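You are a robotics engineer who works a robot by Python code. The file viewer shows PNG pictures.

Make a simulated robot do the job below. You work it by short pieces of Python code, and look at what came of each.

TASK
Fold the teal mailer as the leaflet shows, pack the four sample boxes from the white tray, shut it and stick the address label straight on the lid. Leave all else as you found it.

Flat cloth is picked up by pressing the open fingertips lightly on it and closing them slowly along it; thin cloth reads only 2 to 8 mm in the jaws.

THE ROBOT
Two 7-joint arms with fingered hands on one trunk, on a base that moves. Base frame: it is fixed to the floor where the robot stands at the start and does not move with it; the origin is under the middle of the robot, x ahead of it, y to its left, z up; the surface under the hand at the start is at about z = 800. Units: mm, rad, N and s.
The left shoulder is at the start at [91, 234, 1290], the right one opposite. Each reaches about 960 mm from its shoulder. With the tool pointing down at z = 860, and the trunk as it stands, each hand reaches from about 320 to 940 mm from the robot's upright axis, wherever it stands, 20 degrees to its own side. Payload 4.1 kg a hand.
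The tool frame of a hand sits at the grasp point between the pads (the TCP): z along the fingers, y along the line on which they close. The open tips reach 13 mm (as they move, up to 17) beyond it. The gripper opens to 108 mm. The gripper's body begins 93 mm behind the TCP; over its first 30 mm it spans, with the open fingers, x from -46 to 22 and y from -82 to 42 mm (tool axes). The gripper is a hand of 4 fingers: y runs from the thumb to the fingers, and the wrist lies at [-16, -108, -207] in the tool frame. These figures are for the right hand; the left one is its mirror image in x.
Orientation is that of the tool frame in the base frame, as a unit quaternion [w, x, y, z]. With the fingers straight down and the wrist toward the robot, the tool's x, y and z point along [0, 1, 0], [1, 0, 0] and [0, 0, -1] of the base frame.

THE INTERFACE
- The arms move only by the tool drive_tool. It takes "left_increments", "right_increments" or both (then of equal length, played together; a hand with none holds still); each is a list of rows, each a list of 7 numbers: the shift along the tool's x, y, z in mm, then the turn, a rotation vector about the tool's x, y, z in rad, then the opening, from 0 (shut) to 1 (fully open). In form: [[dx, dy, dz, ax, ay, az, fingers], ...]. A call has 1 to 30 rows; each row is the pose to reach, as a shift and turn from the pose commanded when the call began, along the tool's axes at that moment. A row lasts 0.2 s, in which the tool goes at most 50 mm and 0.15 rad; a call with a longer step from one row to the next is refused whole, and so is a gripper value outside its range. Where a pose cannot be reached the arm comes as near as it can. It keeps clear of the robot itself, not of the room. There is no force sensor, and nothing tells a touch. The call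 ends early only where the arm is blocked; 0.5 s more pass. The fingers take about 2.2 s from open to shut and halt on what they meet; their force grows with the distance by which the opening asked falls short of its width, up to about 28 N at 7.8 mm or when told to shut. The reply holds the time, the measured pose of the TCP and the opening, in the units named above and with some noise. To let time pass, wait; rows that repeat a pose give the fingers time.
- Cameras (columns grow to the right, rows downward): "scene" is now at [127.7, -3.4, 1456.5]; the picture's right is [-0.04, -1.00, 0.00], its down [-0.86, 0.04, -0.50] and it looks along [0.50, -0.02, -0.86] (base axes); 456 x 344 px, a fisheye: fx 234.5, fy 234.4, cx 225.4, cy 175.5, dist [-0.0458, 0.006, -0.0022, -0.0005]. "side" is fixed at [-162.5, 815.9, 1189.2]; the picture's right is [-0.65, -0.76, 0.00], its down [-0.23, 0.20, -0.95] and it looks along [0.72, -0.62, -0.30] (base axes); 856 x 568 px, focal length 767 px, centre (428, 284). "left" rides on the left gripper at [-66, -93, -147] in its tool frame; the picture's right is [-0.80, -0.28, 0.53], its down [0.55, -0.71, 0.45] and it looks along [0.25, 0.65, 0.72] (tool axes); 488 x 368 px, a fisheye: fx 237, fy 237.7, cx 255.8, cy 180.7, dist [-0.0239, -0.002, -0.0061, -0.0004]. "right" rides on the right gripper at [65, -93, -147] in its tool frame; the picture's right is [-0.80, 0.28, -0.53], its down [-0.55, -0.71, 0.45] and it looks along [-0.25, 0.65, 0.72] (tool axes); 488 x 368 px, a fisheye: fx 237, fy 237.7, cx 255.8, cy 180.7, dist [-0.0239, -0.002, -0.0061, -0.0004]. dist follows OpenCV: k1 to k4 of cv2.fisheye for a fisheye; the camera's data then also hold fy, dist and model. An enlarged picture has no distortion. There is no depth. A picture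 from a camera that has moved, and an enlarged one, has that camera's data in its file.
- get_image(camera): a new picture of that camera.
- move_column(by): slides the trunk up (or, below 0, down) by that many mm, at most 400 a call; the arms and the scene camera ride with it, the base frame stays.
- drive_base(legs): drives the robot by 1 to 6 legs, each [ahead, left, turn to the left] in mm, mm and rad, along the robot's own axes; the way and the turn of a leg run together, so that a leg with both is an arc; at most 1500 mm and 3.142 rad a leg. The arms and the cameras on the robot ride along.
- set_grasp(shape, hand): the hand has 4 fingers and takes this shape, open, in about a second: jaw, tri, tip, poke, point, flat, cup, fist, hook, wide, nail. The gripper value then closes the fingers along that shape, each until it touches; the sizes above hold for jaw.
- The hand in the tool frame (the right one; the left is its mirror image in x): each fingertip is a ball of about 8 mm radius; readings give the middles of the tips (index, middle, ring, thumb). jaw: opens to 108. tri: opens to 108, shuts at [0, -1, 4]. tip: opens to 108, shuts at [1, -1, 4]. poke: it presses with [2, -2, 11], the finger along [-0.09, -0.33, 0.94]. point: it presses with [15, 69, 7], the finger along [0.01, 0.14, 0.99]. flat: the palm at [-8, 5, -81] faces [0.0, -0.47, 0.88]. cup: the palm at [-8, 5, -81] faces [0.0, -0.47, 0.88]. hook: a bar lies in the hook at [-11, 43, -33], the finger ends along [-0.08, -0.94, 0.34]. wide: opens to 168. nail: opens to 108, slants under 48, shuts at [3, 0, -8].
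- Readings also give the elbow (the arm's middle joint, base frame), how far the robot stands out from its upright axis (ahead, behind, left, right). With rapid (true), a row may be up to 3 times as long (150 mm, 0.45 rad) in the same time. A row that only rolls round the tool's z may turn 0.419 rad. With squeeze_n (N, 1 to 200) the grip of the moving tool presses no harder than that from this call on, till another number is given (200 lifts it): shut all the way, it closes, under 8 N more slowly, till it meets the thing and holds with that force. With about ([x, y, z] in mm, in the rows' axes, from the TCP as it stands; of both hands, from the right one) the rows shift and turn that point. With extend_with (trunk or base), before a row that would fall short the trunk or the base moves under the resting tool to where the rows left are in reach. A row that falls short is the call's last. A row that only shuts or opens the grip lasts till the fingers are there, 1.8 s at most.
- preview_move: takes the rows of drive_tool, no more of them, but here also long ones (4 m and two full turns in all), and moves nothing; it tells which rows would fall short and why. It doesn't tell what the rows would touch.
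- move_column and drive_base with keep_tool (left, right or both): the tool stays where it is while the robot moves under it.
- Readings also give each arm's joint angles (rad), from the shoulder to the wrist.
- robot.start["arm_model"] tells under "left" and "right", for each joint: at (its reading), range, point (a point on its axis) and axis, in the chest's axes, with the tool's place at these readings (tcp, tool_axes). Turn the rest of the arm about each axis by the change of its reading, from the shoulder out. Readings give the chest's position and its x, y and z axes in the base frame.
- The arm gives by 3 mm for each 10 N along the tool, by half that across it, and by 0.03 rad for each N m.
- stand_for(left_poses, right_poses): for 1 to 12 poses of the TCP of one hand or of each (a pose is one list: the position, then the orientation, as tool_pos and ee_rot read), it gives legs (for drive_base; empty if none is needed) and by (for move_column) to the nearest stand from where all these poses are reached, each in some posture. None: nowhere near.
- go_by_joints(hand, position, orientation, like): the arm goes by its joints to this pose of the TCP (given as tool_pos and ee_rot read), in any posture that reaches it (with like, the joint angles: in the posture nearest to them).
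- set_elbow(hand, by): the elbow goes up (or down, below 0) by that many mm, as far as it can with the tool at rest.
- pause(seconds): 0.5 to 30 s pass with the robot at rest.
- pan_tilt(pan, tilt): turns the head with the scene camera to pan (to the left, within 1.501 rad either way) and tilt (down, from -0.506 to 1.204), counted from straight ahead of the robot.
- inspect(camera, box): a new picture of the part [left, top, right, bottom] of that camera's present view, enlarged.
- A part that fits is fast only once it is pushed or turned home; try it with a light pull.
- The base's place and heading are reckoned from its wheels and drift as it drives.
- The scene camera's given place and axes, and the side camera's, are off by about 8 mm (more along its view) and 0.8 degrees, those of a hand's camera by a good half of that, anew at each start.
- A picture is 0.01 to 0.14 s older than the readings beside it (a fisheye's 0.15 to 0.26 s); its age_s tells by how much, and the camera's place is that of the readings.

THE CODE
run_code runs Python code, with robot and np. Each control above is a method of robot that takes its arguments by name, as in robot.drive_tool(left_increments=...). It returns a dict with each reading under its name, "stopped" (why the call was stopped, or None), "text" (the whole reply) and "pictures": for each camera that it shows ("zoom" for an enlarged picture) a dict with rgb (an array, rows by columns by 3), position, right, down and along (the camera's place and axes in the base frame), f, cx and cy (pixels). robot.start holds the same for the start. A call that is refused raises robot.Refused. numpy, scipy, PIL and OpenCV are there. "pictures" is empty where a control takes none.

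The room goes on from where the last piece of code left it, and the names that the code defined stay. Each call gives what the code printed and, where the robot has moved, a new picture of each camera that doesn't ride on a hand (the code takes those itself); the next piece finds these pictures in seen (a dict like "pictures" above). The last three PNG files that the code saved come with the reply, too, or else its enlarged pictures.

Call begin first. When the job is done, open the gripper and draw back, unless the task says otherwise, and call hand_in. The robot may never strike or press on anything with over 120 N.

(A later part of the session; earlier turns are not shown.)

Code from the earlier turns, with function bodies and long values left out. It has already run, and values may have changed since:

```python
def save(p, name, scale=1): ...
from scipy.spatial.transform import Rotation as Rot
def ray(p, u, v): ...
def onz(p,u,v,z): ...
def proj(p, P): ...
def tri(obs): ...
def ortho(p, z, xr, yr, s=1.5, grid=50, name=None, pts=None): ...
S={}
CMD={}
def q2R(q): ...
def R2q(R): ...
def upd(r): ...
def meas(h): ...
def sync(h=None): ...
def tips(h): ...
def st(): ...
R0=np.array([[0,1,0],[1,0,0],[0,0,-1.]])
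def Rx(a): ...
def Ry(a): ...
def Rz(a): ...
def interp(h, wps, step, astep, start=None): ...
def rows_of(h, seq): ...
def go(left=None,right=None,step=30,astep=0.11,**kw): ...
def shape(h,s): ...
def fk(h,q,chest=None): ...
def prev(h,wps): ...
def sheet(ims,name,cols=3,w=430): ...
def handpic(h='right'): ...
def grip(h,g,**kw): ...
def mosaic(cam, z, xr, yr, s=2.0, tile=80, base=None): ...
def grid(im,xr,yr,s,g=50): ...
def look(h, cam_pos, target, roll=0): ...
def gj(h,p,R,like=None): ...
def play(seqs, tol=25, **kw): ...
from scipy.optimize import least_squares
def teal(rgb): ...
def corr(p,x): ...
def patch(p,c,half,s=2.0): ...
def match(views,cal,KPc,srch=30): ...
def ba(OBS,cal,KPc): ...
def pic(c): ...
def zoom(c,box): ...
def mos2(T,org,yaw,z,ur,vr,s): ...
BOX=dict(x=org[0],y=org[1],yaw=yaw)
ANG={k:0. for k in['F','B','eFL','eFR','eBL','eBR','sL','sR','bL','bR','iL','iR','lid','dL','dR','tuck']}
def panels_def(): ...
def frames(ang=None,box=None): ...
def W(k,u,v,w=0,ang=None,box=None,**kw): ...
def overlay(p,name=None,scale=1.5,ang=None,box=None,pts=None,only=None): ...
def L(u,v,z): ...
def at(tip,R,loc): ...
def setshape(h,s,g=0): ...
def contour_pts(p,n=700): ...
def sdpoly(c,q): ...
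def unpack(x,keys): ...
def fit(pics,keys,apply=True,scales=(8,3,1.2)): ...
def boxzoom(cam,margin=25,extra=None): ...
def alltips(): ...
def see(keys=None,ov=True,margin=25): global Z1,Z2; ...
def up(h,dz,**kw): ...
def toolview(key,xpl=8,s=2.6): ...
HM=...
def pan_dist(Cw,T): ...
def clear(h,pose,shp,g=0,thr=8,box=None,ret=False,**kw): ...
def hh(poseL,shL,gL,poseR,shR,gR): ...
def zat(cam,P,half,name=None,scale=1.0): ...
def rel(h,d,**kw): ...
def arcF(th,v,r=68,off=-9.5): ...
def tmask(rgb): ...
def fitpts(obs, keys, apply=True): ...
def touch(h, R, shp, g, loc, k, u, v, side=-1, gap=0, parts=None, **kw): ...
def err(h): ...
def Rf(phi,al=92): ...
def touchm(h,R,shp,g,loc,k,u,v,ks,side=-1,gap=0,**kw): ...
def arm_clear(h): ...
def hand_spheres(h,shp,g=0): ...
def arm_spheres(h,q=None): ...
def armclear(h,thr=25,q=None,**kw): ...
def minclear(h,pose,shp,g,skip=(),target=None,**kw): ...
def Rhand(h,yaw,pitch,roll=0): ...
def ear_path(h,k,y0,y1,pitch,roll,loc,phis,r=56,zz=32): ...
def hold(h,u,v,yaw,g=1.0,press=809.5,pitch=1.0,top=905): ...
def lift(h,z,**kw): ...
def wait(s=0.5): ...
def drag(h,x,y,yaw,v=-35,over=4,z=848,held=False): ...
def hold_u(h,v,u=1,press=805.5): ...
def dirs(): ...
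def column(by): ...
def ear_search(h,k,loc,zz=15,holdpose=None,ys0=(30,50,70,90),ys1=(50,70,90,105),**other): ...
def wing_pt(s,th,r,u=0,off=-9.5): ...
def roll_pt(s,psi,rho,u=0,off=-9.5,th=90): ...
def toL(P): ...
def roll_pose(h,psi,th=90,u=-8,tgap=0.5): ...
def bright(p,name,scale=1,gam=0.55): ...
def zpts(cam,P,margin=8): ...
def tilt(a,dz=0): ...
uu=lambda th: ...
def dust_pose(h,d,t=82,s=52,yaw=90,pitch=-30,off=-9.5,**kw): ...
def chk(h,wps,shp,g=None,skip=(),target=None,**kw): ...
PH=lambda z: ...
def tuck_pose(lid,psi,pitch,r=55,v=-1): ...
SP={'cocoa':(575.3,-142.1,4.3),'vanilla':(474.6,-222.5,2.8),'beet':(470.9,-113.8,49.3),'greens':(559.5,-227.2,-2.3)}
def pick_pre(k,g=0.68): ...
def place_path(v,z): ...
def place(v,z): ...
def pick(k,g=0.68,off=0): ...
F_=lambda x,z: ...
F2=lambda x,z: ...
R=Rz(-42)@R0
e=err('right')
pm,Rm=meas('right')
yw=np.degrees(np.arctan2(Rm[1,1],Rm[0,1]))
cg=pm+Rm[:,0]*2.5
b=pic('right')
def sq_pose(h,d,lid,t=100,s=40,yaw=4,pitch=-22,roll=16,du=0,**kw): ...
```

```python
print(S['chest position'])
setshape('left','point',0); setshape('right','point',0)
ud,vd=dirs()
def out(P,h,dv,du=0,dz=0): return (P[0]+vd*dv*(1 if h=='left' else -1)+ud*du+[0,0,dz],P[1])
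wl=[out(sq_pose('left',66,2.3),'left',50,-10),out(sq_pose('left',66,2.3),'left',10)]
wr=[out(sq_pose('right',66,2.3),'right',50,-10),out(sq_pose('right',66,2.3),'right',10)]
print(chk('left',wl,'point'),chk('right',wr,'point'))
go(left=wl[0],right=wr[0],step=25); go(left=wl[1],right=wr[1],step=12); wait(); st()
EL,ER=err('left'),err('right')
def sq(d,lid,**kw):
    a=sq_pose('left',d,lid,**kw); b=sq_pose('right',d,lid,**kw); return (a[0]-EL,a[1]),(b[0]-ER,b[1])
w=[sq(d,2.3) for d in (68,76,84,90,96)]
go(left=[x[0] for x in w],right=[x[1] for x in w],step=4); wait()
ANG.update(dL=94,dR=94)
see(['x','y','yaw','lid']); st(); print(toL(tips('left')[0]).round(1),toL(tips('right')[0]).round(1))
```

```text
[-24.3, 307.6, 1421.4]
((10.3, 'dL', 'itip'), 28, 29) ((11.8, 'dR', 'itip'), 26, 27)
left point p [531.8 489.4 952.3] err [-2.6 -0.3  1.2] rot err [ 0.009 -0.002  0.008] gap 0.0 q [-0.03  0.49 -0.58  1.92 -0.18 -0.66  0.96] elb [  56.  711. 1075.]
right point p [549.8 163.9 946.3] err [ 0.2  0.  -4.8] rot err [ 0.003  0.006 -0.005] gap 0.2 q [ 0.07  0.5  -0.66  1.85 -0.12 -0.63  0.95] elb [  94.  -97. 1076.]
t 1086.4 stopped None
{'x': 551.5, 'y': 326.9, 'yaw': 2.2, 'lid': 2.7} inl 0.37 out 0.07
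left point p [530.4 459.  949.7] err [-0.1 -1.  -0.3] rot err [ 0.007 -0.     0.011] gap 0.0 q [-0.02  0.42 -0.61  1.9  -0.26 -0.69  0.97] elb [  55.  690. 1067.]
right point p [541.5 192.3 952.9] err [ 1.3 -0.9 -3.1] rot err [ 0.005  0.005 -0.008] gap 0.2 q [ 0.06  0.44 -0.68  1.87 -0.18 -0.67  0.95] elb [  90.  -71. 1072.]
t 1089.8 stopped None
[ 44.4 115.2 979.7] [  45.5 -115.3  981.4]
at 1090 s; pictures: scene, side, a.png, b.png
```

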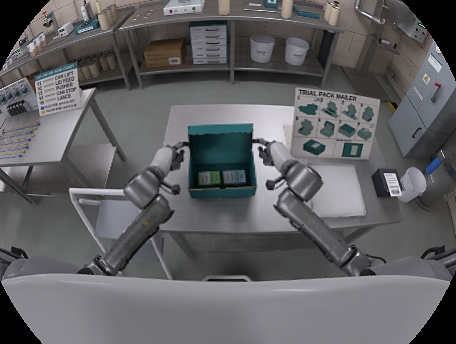

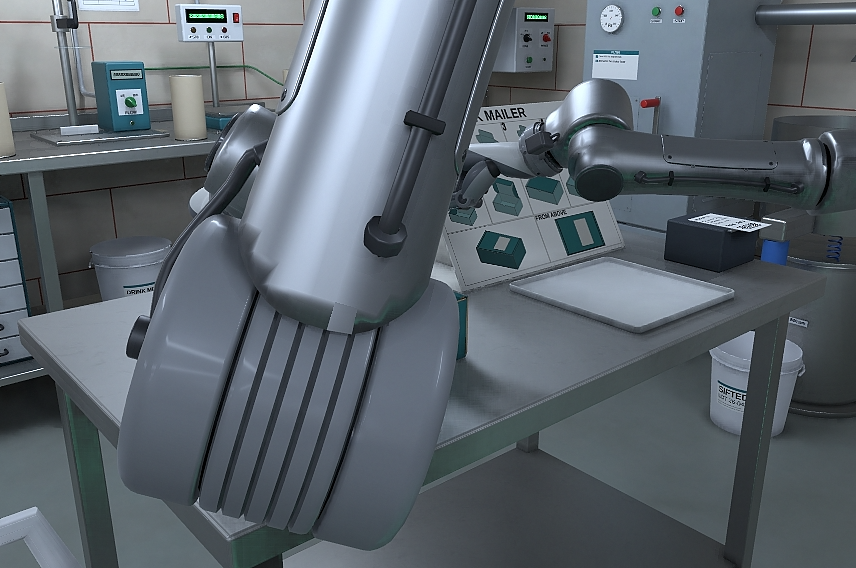

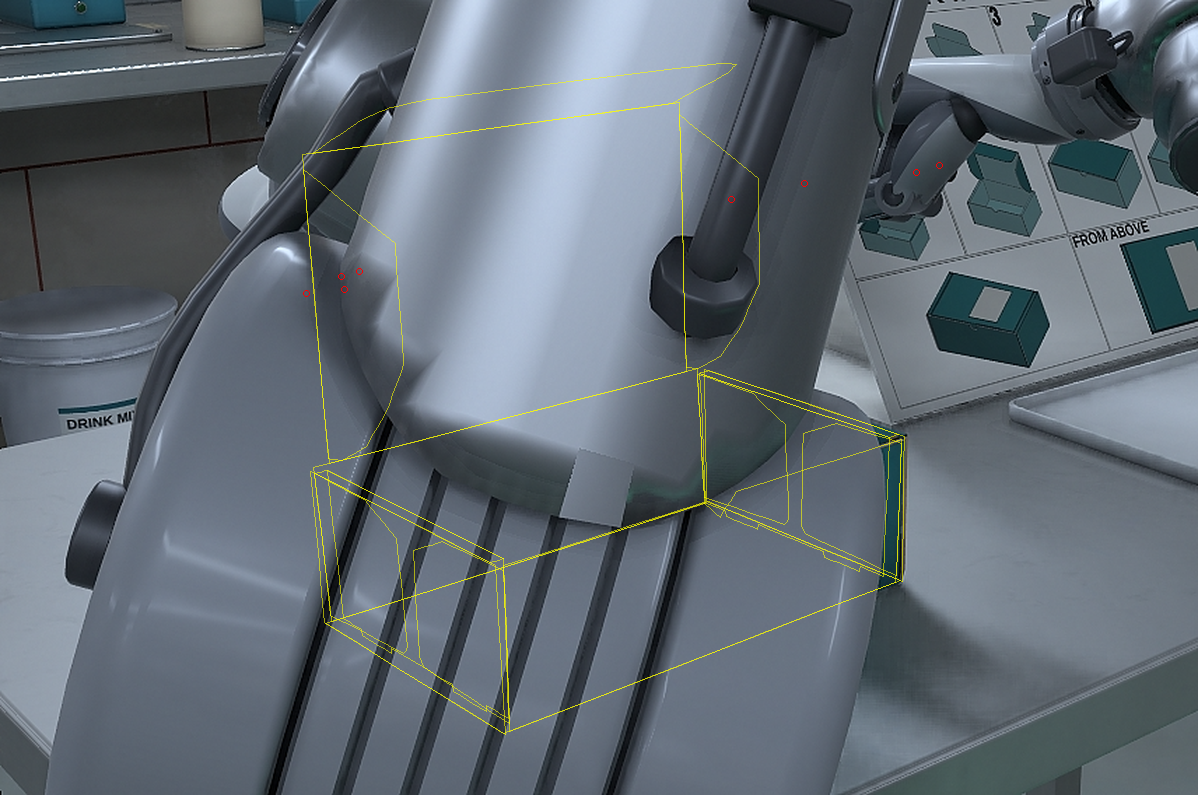

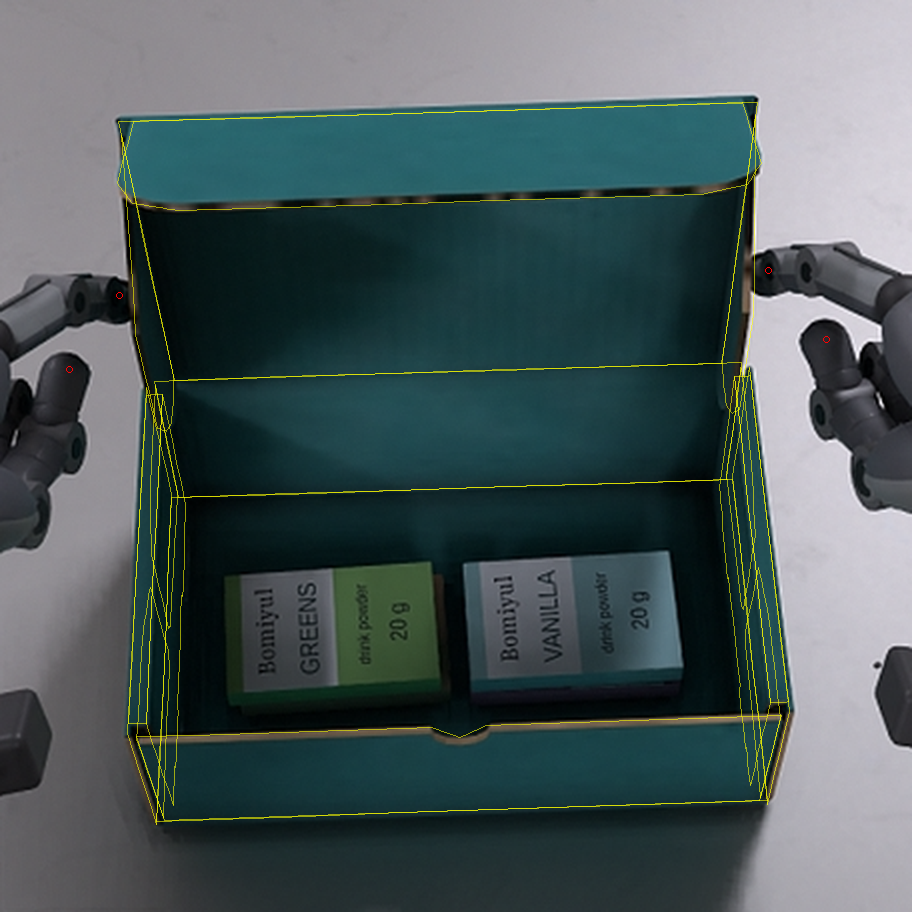

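```python
w=[sq(96,l,B=b) for l,b in ((6,88),(12,89),(18,89.5),(25,90),(32,90))]
go(left=[x[0] for x in w],right=[x[1] for x in w],step=5); wait()
ANG.update(lid=31,B=90)
see(['x','y','yaw','lid']); st()
T=frames()
for h,k in(('left','dL'),('right','dR')): print((np.linalg.inv(T[k])@np.r_[tips(h)[0],1])[:3].round(1))
bright(pic('left'),'a.png',1.8,0.7); bright(pic('right'),'c.png',1.8,0.7)
```

```text
{'x': 536.0, 'y': 332.5, 'yaw': 4.3, 'lid': -108.4} inl 0.22 out 0.09
left point p [477.6 455.8 914.1] err [-1.  -2.   1.2] rot err [ 0.005 -0.     0.007] gap 0.0 q [-0.16  0.38 -0.6   1.89 -0.35 -0.57  0.96] elb [   2.  675. 1065.]
right point p [488.4 192.1 914.8] err [ 2.4  1.2 -4.1] rot err [ 0.006 -0.003 -0.005] gap 103.7 q [-0.1   0.39 -0.66  1.86 -0.3  -0.56  0.94] elb [  25.  -58. 1062.]
t 1093.9 stopped None
[ 72.6 150.3   0.3]
[  65.6 -146.8  -12.8]
at 1094 s; pictures: scene, side, b.png, a.png, c.png
```

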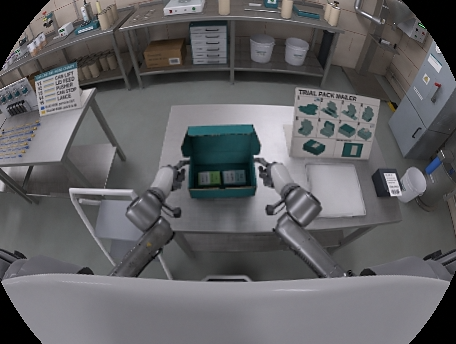

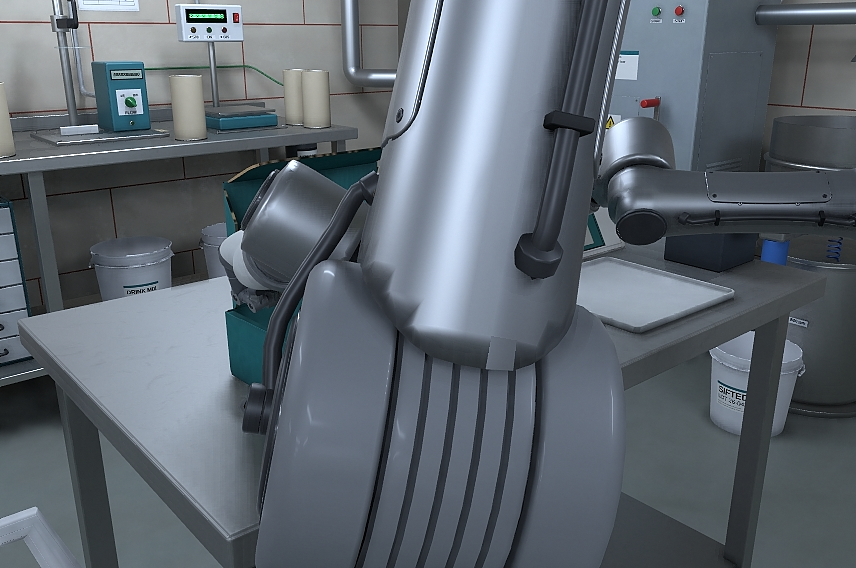

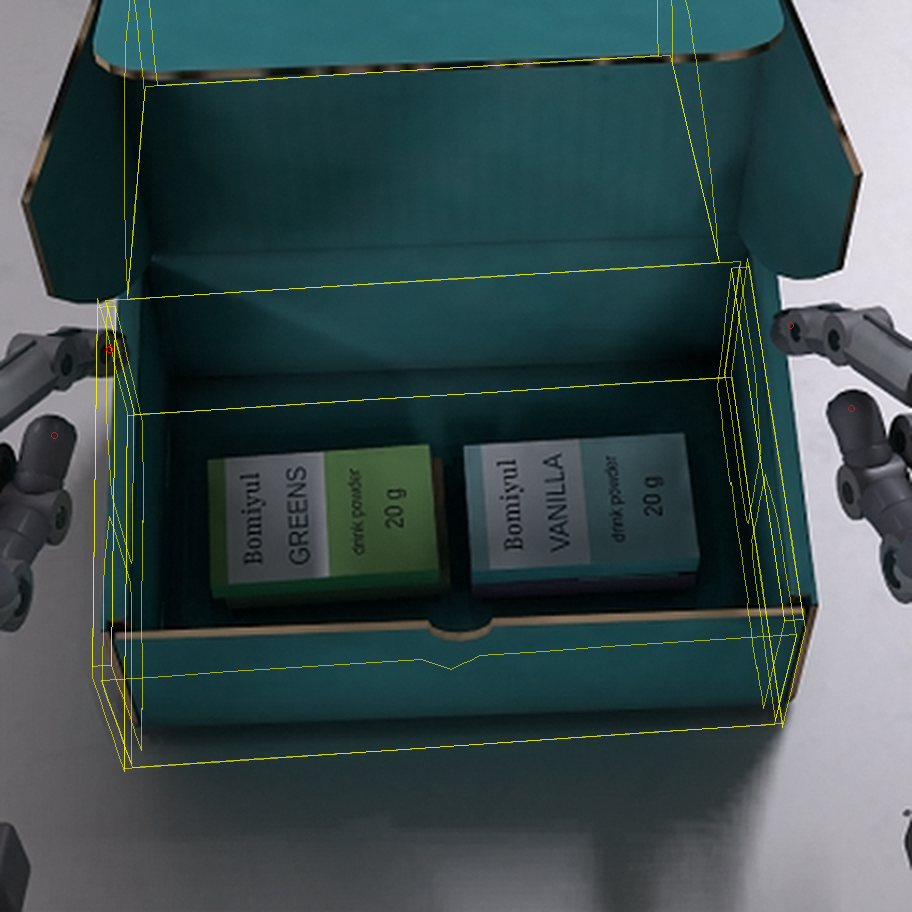

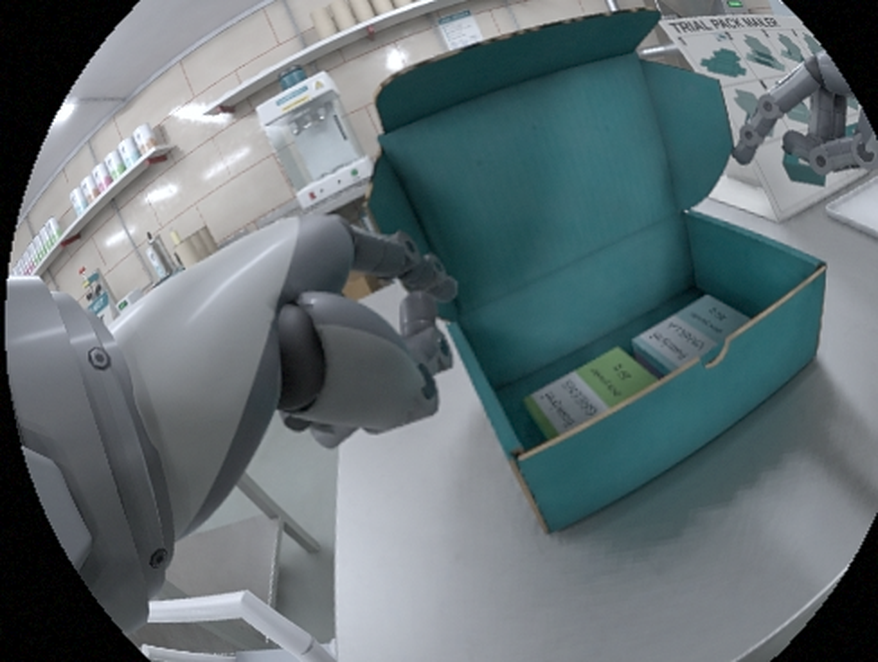

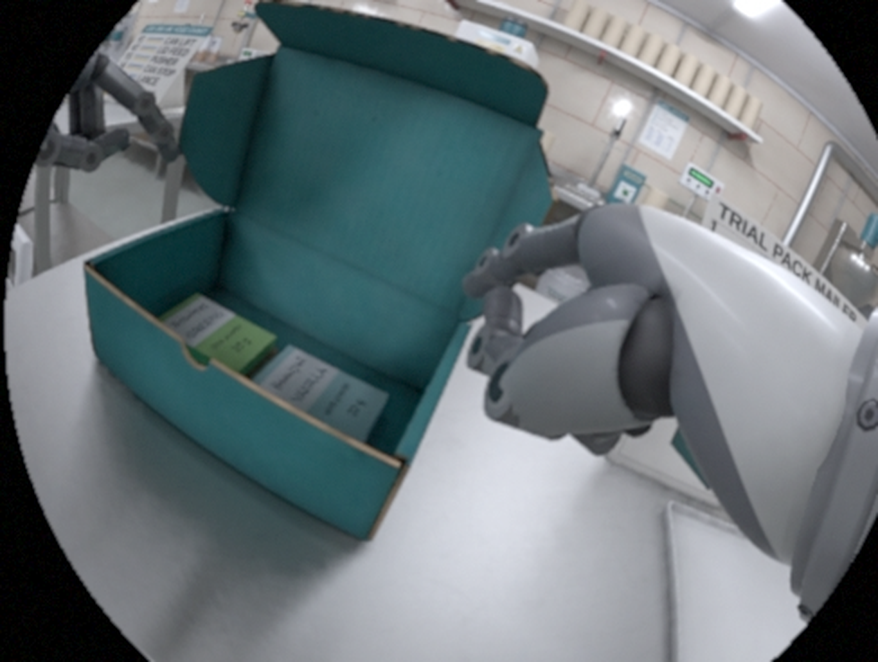

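```python
BOX.update(x=552.3,y=327.2,yaw=2.5); ANG.update(lid=2.3,B=87.5,dL=67,dR=69,tuck=66)
ud,vd=dirs()
go(left=out(CMD['left'],'left',70,-15,20),right=out(CMD['right'],'right',70,-15,20),step=20)
r=upd(robot.set_elbow(hand='left',by=220))
see(['x','y','yaw','B','lid','tuck','dL','dR']); st()
tl=setshape('left','tip',0.58); print(tl)
```

```text
{'x': 548.8, 'y': 327.2, 'yaw': 2.3, 'B': 85.2, 'lid': 6.1, 'tuck': 64.4, 'dL': 70.3, 'dR': 70.6} inl 0.41 out 0.1
left point p [460.  526.1 932.3] err [-0.5 -1.  -0.6] rot err [ 0.003 -0.002  0.008] gap 0.0 q [ 0.9   1.04 -2.13  1.9  -0.83 -1.09  2.69] elb [ 284.  834. 1314.]
right point p [475.9 122.  936.5] err [ 1.8  1.7 -2.4] rot err [ 0.006 -0.003 -0.005] gap 103.7 q [-0.14  0.58 -0.62  1.96 -0.21 -0.52  0.98] elb [   9. -126. 1098.]
t 1097.5 stopped None
[[ -0.4  39.    3.7]
 [  8.8  -4.2 -50.6]
 [ 27.4  -7.7 -59. ]
 [  4.  -39.9   3.1]]
at 1101 s; pictures: scene, side, a.png, b.png
```

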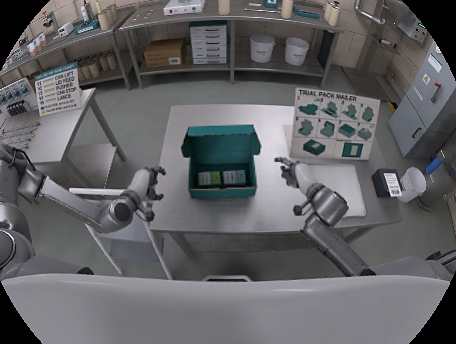

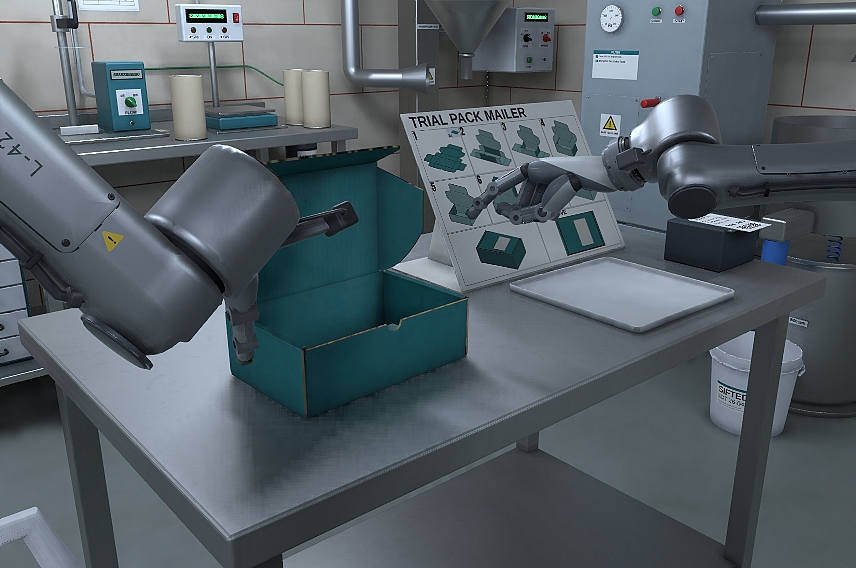

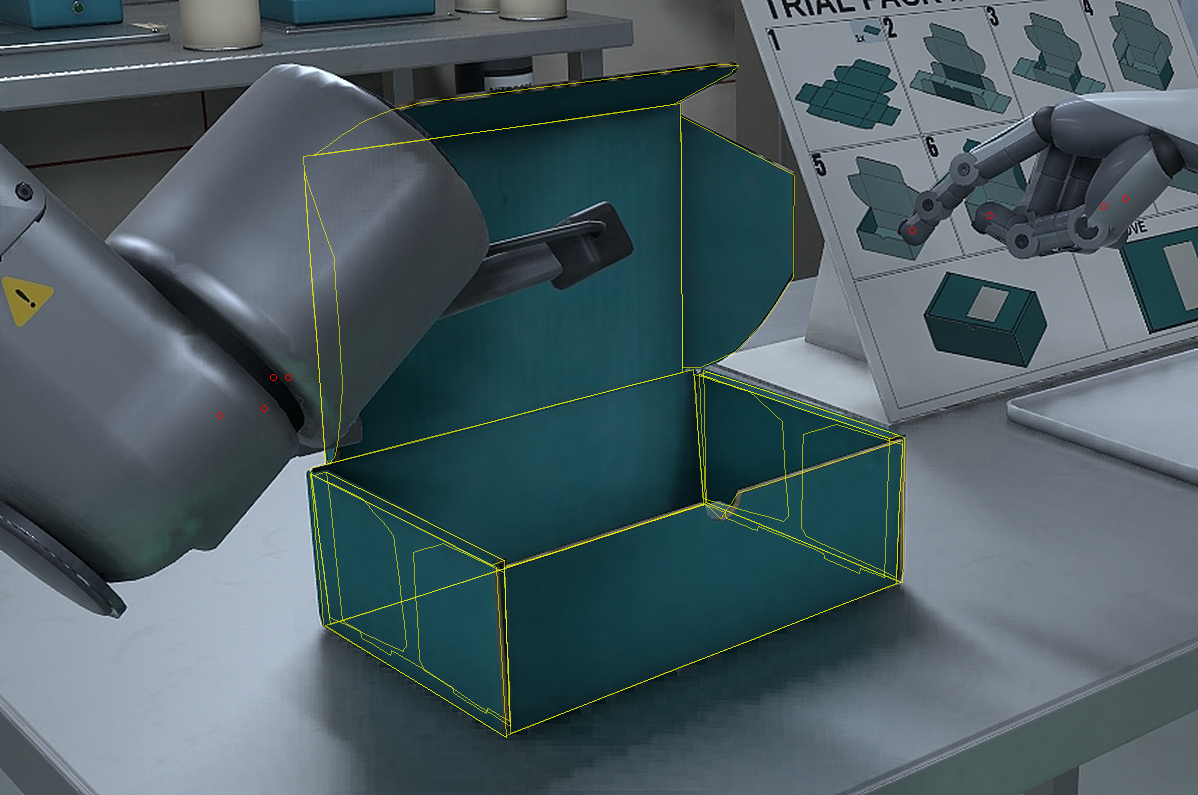

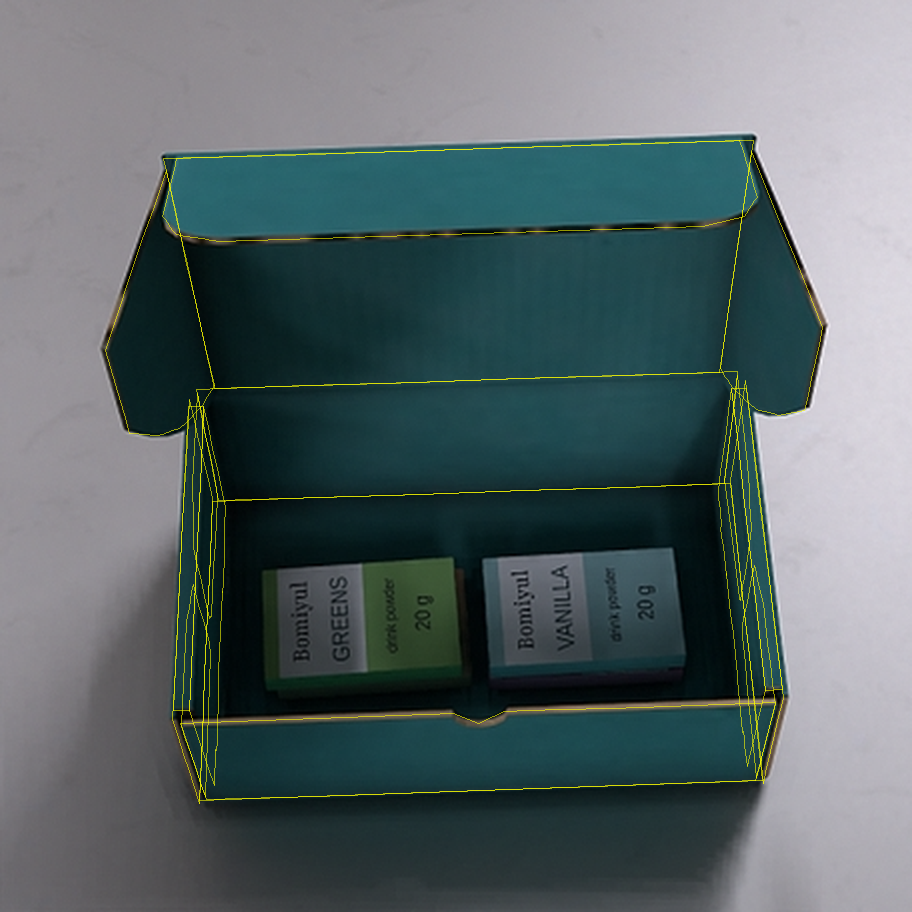

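```python
HM[('tip',0.58)]={f:[tuple((1-0.4)*np.array(a,float)+0.4*np.array(b,float)) for a,b in zip(HM[('tip',0.3)][f],HM[('tip',1)][f])] for f in 'imrt'}
li,lt=tl[0].copy(),tl[3].copy()
def drive_pose(lid,B,d=96,tuck=68,x0=None,sth=36,Rref=None,wr=1.0):
    a=dict(ANG); a.update(lid=lid,B=B,dL=d,tuck=tuck); T=frames(a); Tt=np.linalg.inv(T['tuck']); Td=np.linalg.inv(T['dL'])
    def res(x):
        R=Rhand('left',*x[3:]); p=x[:3]
        i=(Tt@np.r_[p+R@li,1])[:3]; t=(Td@np.r_[p+R@lt,1])[:3]
        return np.r_[(i[2]+9.3)*5,(t[2]+9.3)*5,(i[0]-304.5-20)*0.6,(i[1]-86)*0.4,(t[0]-155.5-102)*0.4,(t[1]-110-sth)*0.5,(x[3:]-Rref)*np.array([0.08,0.15,0.15])*wr]
    x=least_squares(res,x0).x; R=Rhand('left',*x[3:]); p=x[:3]
    i=(Tt@np.r_[p+R@li,1])[:3]-[304.5,0,0]; t=(Td@np.r_[p+R@lt,1])[:3]-[155.5,110,0]
    return x,(p,R),i,t
x=np.r_[L(50,105,1015),50,-55,0]; DP=[]
for lid,B,sth in [(6,85.5,32),(10,88,33),(16,89,35),(24,89.5,37),(32,90,39),(40,90,41),(48,90,42),(55,90,42)]:
    x,P,i,t=drive_pose(lid,B,x0=x,sth=sth,Rref=np.array([55,-52,0])); DP.append((lid,B,P))
    wrist=P[0]+P[1]@np.array([16,-108,-207.])
    print(lid,x[3:].round(0),'i',i.round(0),'t',t.round(0),'wrist',wrist.round(0),clear('left',P,'tip',0.58,thr=6,lid=lid,B=B,dL=96,tuck=68))
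r=prev('left',[d[2] for d in DP])
```

```text
6 [ 56. -62.   1.] i [20. 82. -9.] t [96. 33. -9.] wrist [ 474.  629. 1013.] {'tuck': {'i2': 1, 'itip': -1}, 'dL': {'ttip': 0, 't2': 4}}
10 [ 65. -64.   1.] i [20. 82. -9.] t [96. 34. -9.] wrist [ 488.  645. 1001.] {'tuck': {'i2': 1, 'itip': -1}, 'dL': {'ttip': 0, 't2': 5}}
16 [ 74. -65.   1.] i [19. 82. -9.] t [97. 37. -9.] wrist [508. 657. 989.] {'tuck': {'i2': 1, 'itip': -1}, 'dL': {'ttip': 0, 't2': 5}}
24 [ 88. -66.   1.] i [19. 82. -9.] t [98. 39. -9.] wrist [543. 662. 978.] {'tuck': {'i2': 1, 'itip': -1}, 'dL': {'ttip': 0, 't2': 5}}
32 [101. -64.   1.] i [19. 82. -9.] t [99. 41. -9.] wrist [582. 655. 971.] {'lid': {'m1': 1}, 'tuck': {'i2': 1, 'itip': -1, 'm1': 6}, 'dL': {'ttip': 0, 't2': 5, 'm1': 4}}
40 [113. -62.   1.] i [19. 82. -9.] t [100.  43.  -9.] wrist [613. 639. 968.] {'lid': {'m2': 3, 'm1': -2}, 'tuck': {'i2': 1, 'itip': -1, 'm1': 2}, 'dL': {'m2': 3, 'ttip': 0, 't2': 4, 'm1': -1}}
48 [124. -57.   1.] i [19. 81. -9.] t [100.  44.  -9.] wrist [640. 616. 969.] {'lid': {'m2': -2, 'm1': -3, 'r2': 6}, 'tuck': {'i2': 1, 'itip': -1, 'm1': 2}, 'dL': {'m2': -2, 'ttip': 0, 't2': 4, 'm1': -3, 'r2': 6}}
55 [132. -53.   0.] i [19. 81. -9.] t [100.  44.  -9.] wrist [655. 593. 974.] {'lid': {'m2': -4, 'm1': -2, 'r2': 6}, 'tuck': {'i2': 1, 'itip': -1, 'm1': 5}, 'dL': {'m2': -4, 'ttip': 0, 't2': 3, 'm1': -2}}
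left hand would fall short: row 6, 7, 8 (row 6: the arm is stretched; short by 4.0 mm and 0.035 rad; the last pose is in reach with the trunk moved by -150.0 mm; with extend_with the robot looks for a place from which the rows are in reach)
left fingertips at the last pose, as now bent (base frame): [[478.0, 404.0, 963.0], [530.0, 452.0, 962.0], [549.0, 448.0, 964.0], [512.0, 440.0, 901.0]]
at 1101 s; pictures: scene, side
```

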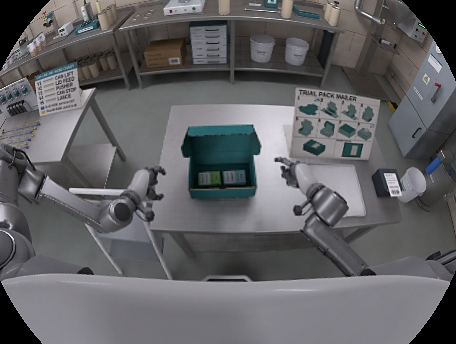

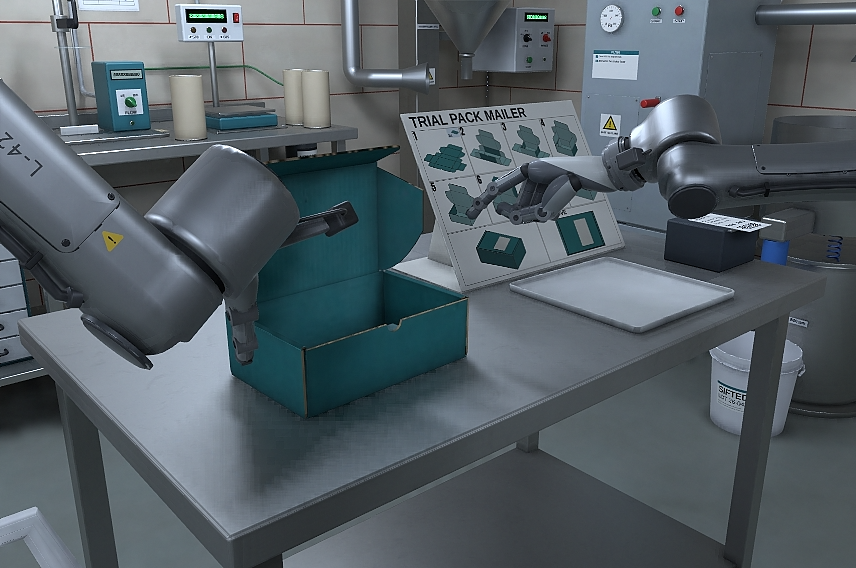

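```python
Cs,rs,ns=hand_spheres('left','tip',0.58); mk=np.array([n[0] in 'mrp' for n in ns])
def drive_pose(lid,B,d=96,tuck=68,x0=None,sth=36,wu=-50):
    a=dict(ANG); a.update(lid=lid,B=B,dL=d,tuck=tuck); T=frames(a); Tt=np.linalg.inv(T['tuck']); Td=np.linalg.inv(T['dL'])
    def res(x):
        R=Rhand('left',*x[3:]); p=x[:3]
        i=(Tt@np.r_[p+R@li,1])[:3]; t=(Td@np.r_[p+R@lt,1])[:3]; w=toL(p+R@np.array([16,-108,-207.]))
        D=pan_dist(Cs[mk]@R.T+p,T); c=np.minimum(np.min([D[k] for k in('lid','tuck','dL','sL')],0)-rs[mk]-6,0)
        return np.r_[(i[2]+9.8)*5,(t[2]+9.3)*5,(i[0]-304.5-20)*0.6,(i[1]-88)*0.5,(t[0]-155.5-102)*0.4,(t[1]-110-sth)*0.5,(w[0]-wu)*0.05,min(w[2]-990,0)*0.05,c]
    x=least_squares(res,x0).x; R=Rhand('left',*x[3:]); p=x[:3]
    i=(Tt@np.r_[p+R@li,1])[:3]-[304.5,0,0]; t=(Td@np.r_[p+R@lt,1])[:3]-[155.5,110,0]
    return x,(p,R),i,t
x=np.r_[L(50,105,1015),50,-55,0]; DP=[]
for lid,B,sth in [(6,85.5,30),(10,88,32),(16,89,35),(24,89.5,38),(32,90,41),(40,90,44),(48,90,46),(55,90,46)]:
    x,P,i,t=drive_pose(lid,B,x0=x,sth=sth); DP.append((lid,B,P))
    wrist=P[0]+P[1]@np.array([16,-108,-207.])
    print(lid,x[3:].round(0),'i',i.round(0),'t',t.round(0),'wrist',wrist.round(0),clear('left',P,'tip',0.58,thr=6,lid=lid,B=B,dL=96,tuck=68))
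r=prev('left',[d[2] for d in DP])
```

```text
6 [ 57. -65.   4.] i [ 21.  86. -10.] t [95. 31. -9.] wrist [486. 637. 998.] {'tuck': {'i2': 1, 'itip': 0}, 'dL': {'ttip': 0, 't2': 4}}
10 [ 66. -68.  -1.] i [ 20.  86. -10.] t [95. 33. -9.] wrist [486. 645. 986.] {'tuck': {'i2': 1, 'itip': 0}, 'dL': {'ttip': 0, 't2': 5}}
16 [ 76. -69.  -7.] i [ 20.  86. -10.] t [96. 36. -9.] wrist [487. 651. 975.] {'tuck': {'i2': 1, 'itip': 0}, 'dL': {'ttip': 0, 't2': 5}}
24 [ 91. -69. -17.] i [ 20.  86. -10.] t [97. 39. -9.] wrist [490. 656. 961.] {'tuck': {'i2': 1, 'itip': 0}, 'dL': {'ttip': 0, 't2': 5}}
32 [106. -68. -28.] i [ 20.  85. -10.] t [98. 42. -9.] wrist [495. 659. 948.] {'tuck': {'i2': 2, 'itip': -1}, 'dL': {'ttip': 0, 't2': 5}}
40 [118. -66. -36.] i [ 20.  85. -10.] t [99. 45. -9.] wrist [501. 661. 936.] {'tuck': {'i2': 2, 'itip': -1}, 'dL': {'ttip': 0, 't2': 5}}
48 [129. -62. -44.] i [ 20.  85. -10.] t [100.  46.  -9.] wrist [510. 661. 927.] {'tuck': {'i2': 2, 'itip': -1}, 'dL': {'ttip': 0, 't2': 5}}
55 [137. -57. -49.] i [ 20.  85. -10.] t [100.  46.  -9.] wrist [519. 660. 922.] {'tuck': {'i2': 2, 'itip': -1}, 'dL': {'ttip': 0, 't2': 5}}
every row is in reach
left fingertips at the last pose, as now bent (base frame): [[477.0, 408.0, 963.0], [494.0, 475.0, 951.0], [511.0, 484.0, 958.0], [511.0, 440.0, 899.0]]
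at 1101 s; pictures: scene, side
```

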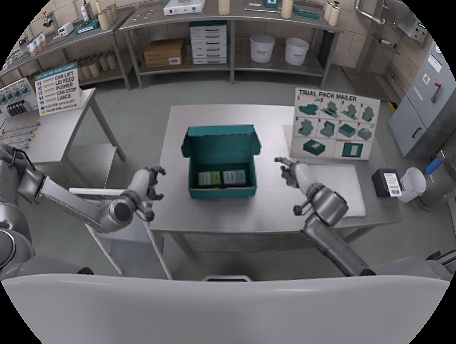

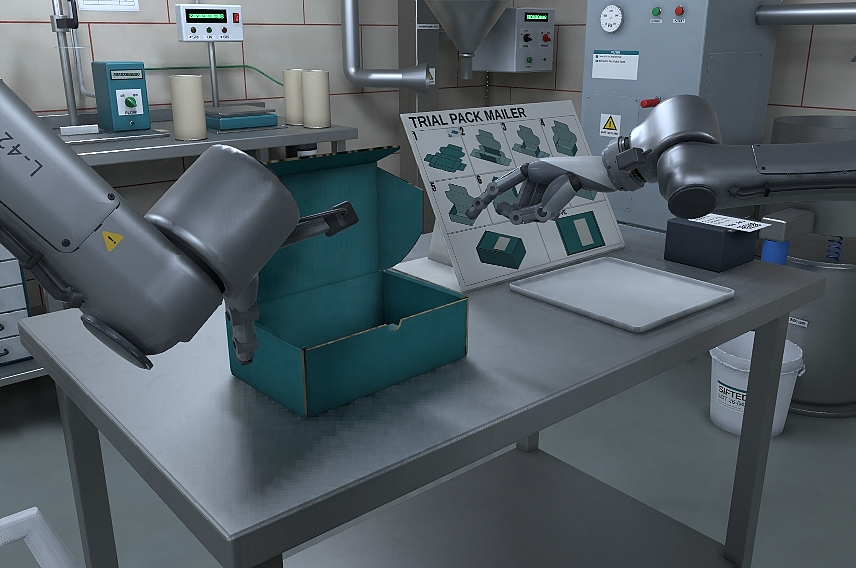

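```python
ud,vd=dirs(); P0=DP[0][2]
wl=[out(P0,'left',85,-10,5),out(P0,'left',24,0,4)]
Rq=lambda d,lid,B: sq_pose('right',d,lid,B=B,t=96,s=38)
wr=[out(Rq(70,6,85.5),'right',50,-10),out(Rq(70,6,85.5),'right',9)]
print(chk('left',wl,'tip',0.58),chk('right',wr,'point'))
go(left=wl[0],right=wr[0],step=25); print(armclear('left',100)); go(left=wl[1],right=wr[1],step=12); wait(); st()
EL,ER=err('left'),err('right')
cl=lambda P:(P[0]-EL,P[1]); cr=lambda P:(P[0]-ER,P[1])
go(left=[cl(out(P0,'left',dv,0,dz)) for dv,dz in((15,4),(10,3),(5,2),(0,1))],right=[cr(Rq(d,6,85.5)) for d in (72,80,88,96)],step=5); wait()
ANG.update(dL=95,dR=95)
see(['x','y','yaw','lid']); st(); print(armclear('left',100))
T=frames()
print((np.linalg.inv(T['tuck'])@np.r_[tips('left')[0],1])[:3].round(1),(np.linalg.inv(T['dL'])@np.r_[tips('left')[3],1])[:3].round(1),(np.linalg.inv(T['dR'])@np.r_[tips('right')[0],1])[:3].round(1))
```

```text
((2.8, 'tuck', 'itip'), 29, 30) ((9.1, 'dR', 'itip'), 13, 14)
{}
left tip p [ 596.6  455.7 1015.3] err [ 0.2 -0.2  0.3] rot err [0.008 0.005 0.002] gap 65.7 q [ 0.2   0.28 -0.15  1.12 -0.82  1.04  1.13] elb [ 155.  646. 1068.]
right point p [544.6 167.9 941.5] err [ 1.3  0.1 -4.2] rot err [ 0.006 -0.003 -0.007] gap 103.7 q [ 0.05  0.48 -0.66  1.84 -0.16 -0.61  0.96] elb [  82.  -93. 1076.]
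t 1106.7 stopped None
{'x': 549.9, 'y': 326.8, 'yaw': 1.8, 'lid': 7.4} inl 0.25 out 0.2
left tip p [ 594.9  431.5 1013.3] err [-2.3 -0.7  1.6] rot err [0.006 0.004 0.002] gap 49.6 q [ 0.21  0.25 -0.16  1.12 -0.83  1.02  1.11] elb [ 154.  634. 1062.]
right point p [536.9 193.1 946.6] err [ 2.   0.2 -3.2] rot err [ 0.005 -0.    -0.011] gap 103.7 q [ 0.04  0.42 -0.68  1.86 -0.21 -0.66  0.96] elb [  80.  -73. 1066.]
t 1109.7 stopped None
{'table': (94, 3)}
[324.9  88.3  -5.1] [259.  144.2  -7.6] [ 253.5 -146.1   -7.9]
at 1110 s; pictures: scene, side, a.png, b.png
```

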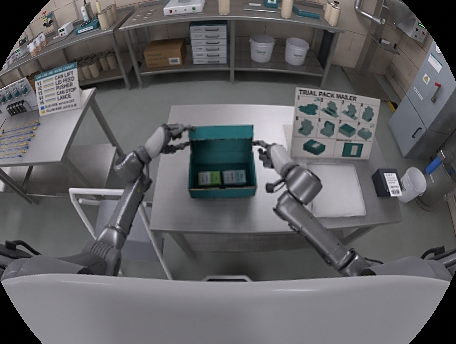

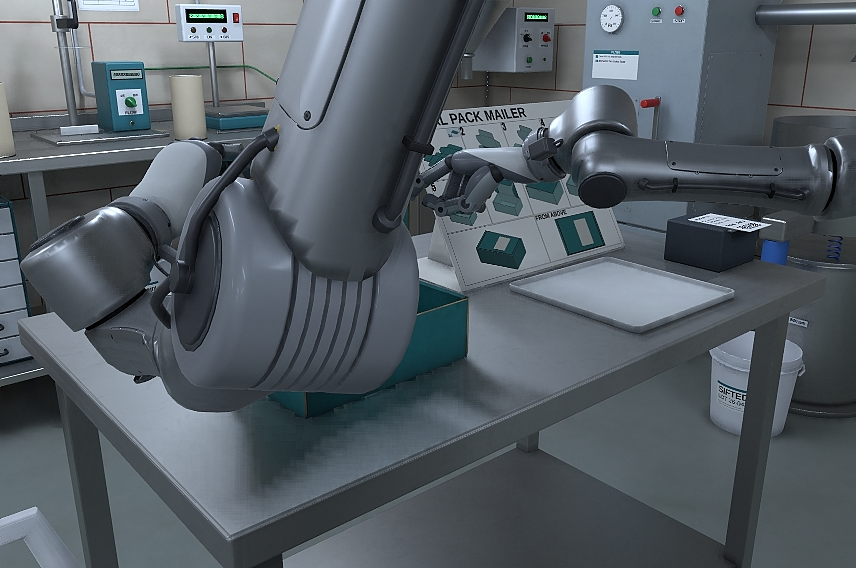

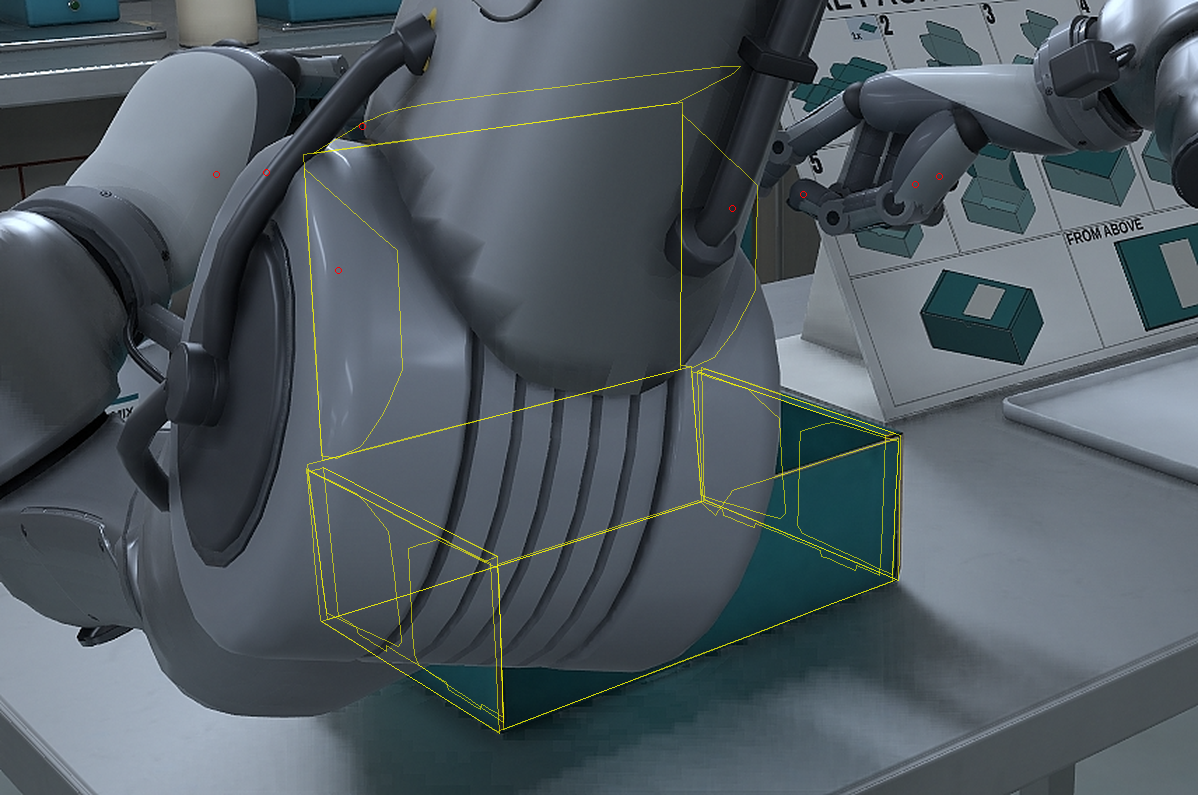

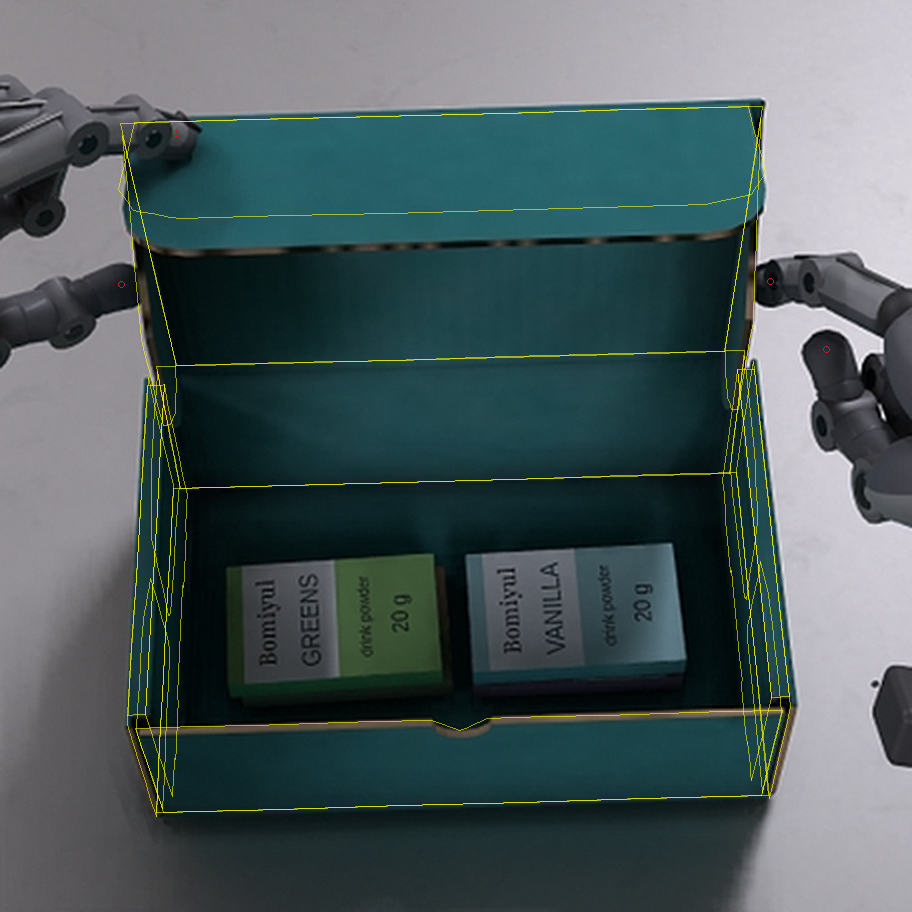

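```python
r=upd(robot.set_elbow(hand='left',by=220)); st(); print(armclear('left',150))
tl=np.array(S['left_fingertips']); print(tl); li,lt=tl[0].copy(),tl[3].copy()
see(['x','y','yaw','lid'])
x=np.r_[L(50,105,1015),57,-65,4]; DP=[]
for lid,B,sth in [(8,85.5,34),(11,88,35),(16,89,36),(22,89.5,38),(28,90,40),(34,90,42),(40,90,44),(46,90,45),(52,90,45)]:
    x,P,i,t=drive_pose(lid,B,x0=x,sth=sth,tuck=76); DP.append((lid,B,P))
    print(lid,x[3:].round(0),'i',i.round(0),'t',t.round(0),P[0].round(0))
print(meas('left')[0], np.degrees(np.linalg.norm(Rot.from_matrix(DP[0][2][1]@CMD['left'][1].T).as_rotvec())))
```

```text
left tip p [ 596.3  431.5 1013. ] err [-0.9 -0.7  1.3] rot err [0.006 0.002 0.006] gap 51.6 q [ 0.8   0.86 -1.7   1.51  1.13  1.   -0.05] elb [ 301.  785. 1253.]
right point p [536.9 193.3 946.7] err [ 2.   0.4 -3.1] rot err [ 0.005 -0.001 -0.01 ] gap 0.2 q [ 0.04  0.42 -0.68  1.86 -0.21 -0.65  0.95] elb [  82.  -68. 1068.]
t 1112.1 stopped None
{}
[[  0.1  33.6   5. ]
 [  8.3  -3.8 -52. ]
 [ 26.8  -6.7 -61.3]
 [  3.2 -35.6   3.3]]
{'x': 549.9, 'y': 326.2, 'yaw': 2.2, 'lid': 7.2} inl 0.34 out 0.1
8 [ 57. -65.   5.] i [ 20.  88. -10.] t [102.  34.  -9.] [ 592.  432. 1013.]
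11 [ 66. -67.   0.] i [ 20.  88. -10.] t [103.  35.  -9.] [ 575.  432. 1009.]
16 [ 77. -68.  -8.] i [ 20.  88. -10.] t [103.  36.  -9.] [ 561.  431. 1004.]
22 [ 89. -69. -16.] i [ 20.  88. -10.] t [104.  38.  -9.] [546. 430. 996.]
28 [100. -68. -24.] i [ 20.  87. -10.] t [104.  40.  -9.] [532. 430. 987.]
34 [110. -67. -31.] i [ 20.  87. -10.] t [105.  41.  -9.] [520. 429. 976.]
40 [119. -65. -37.] i [ 20.  87. -10.] t [106.  43.  -9.] [510. 429. 965.]
46 [127. -62. -43.] i [ 20.  87. -10.] t [106.  44.  -9.] [502. 429. 953.]
52 [135. -57. -48.] i [ 20.  87. -10.] t [106.  43.  -9.] [495. 428. 940.]
[ 596.3  431.5 1013. ] 2.2826334959097965
at 1112 s; pictures: scene, side, a.png, b.png
```

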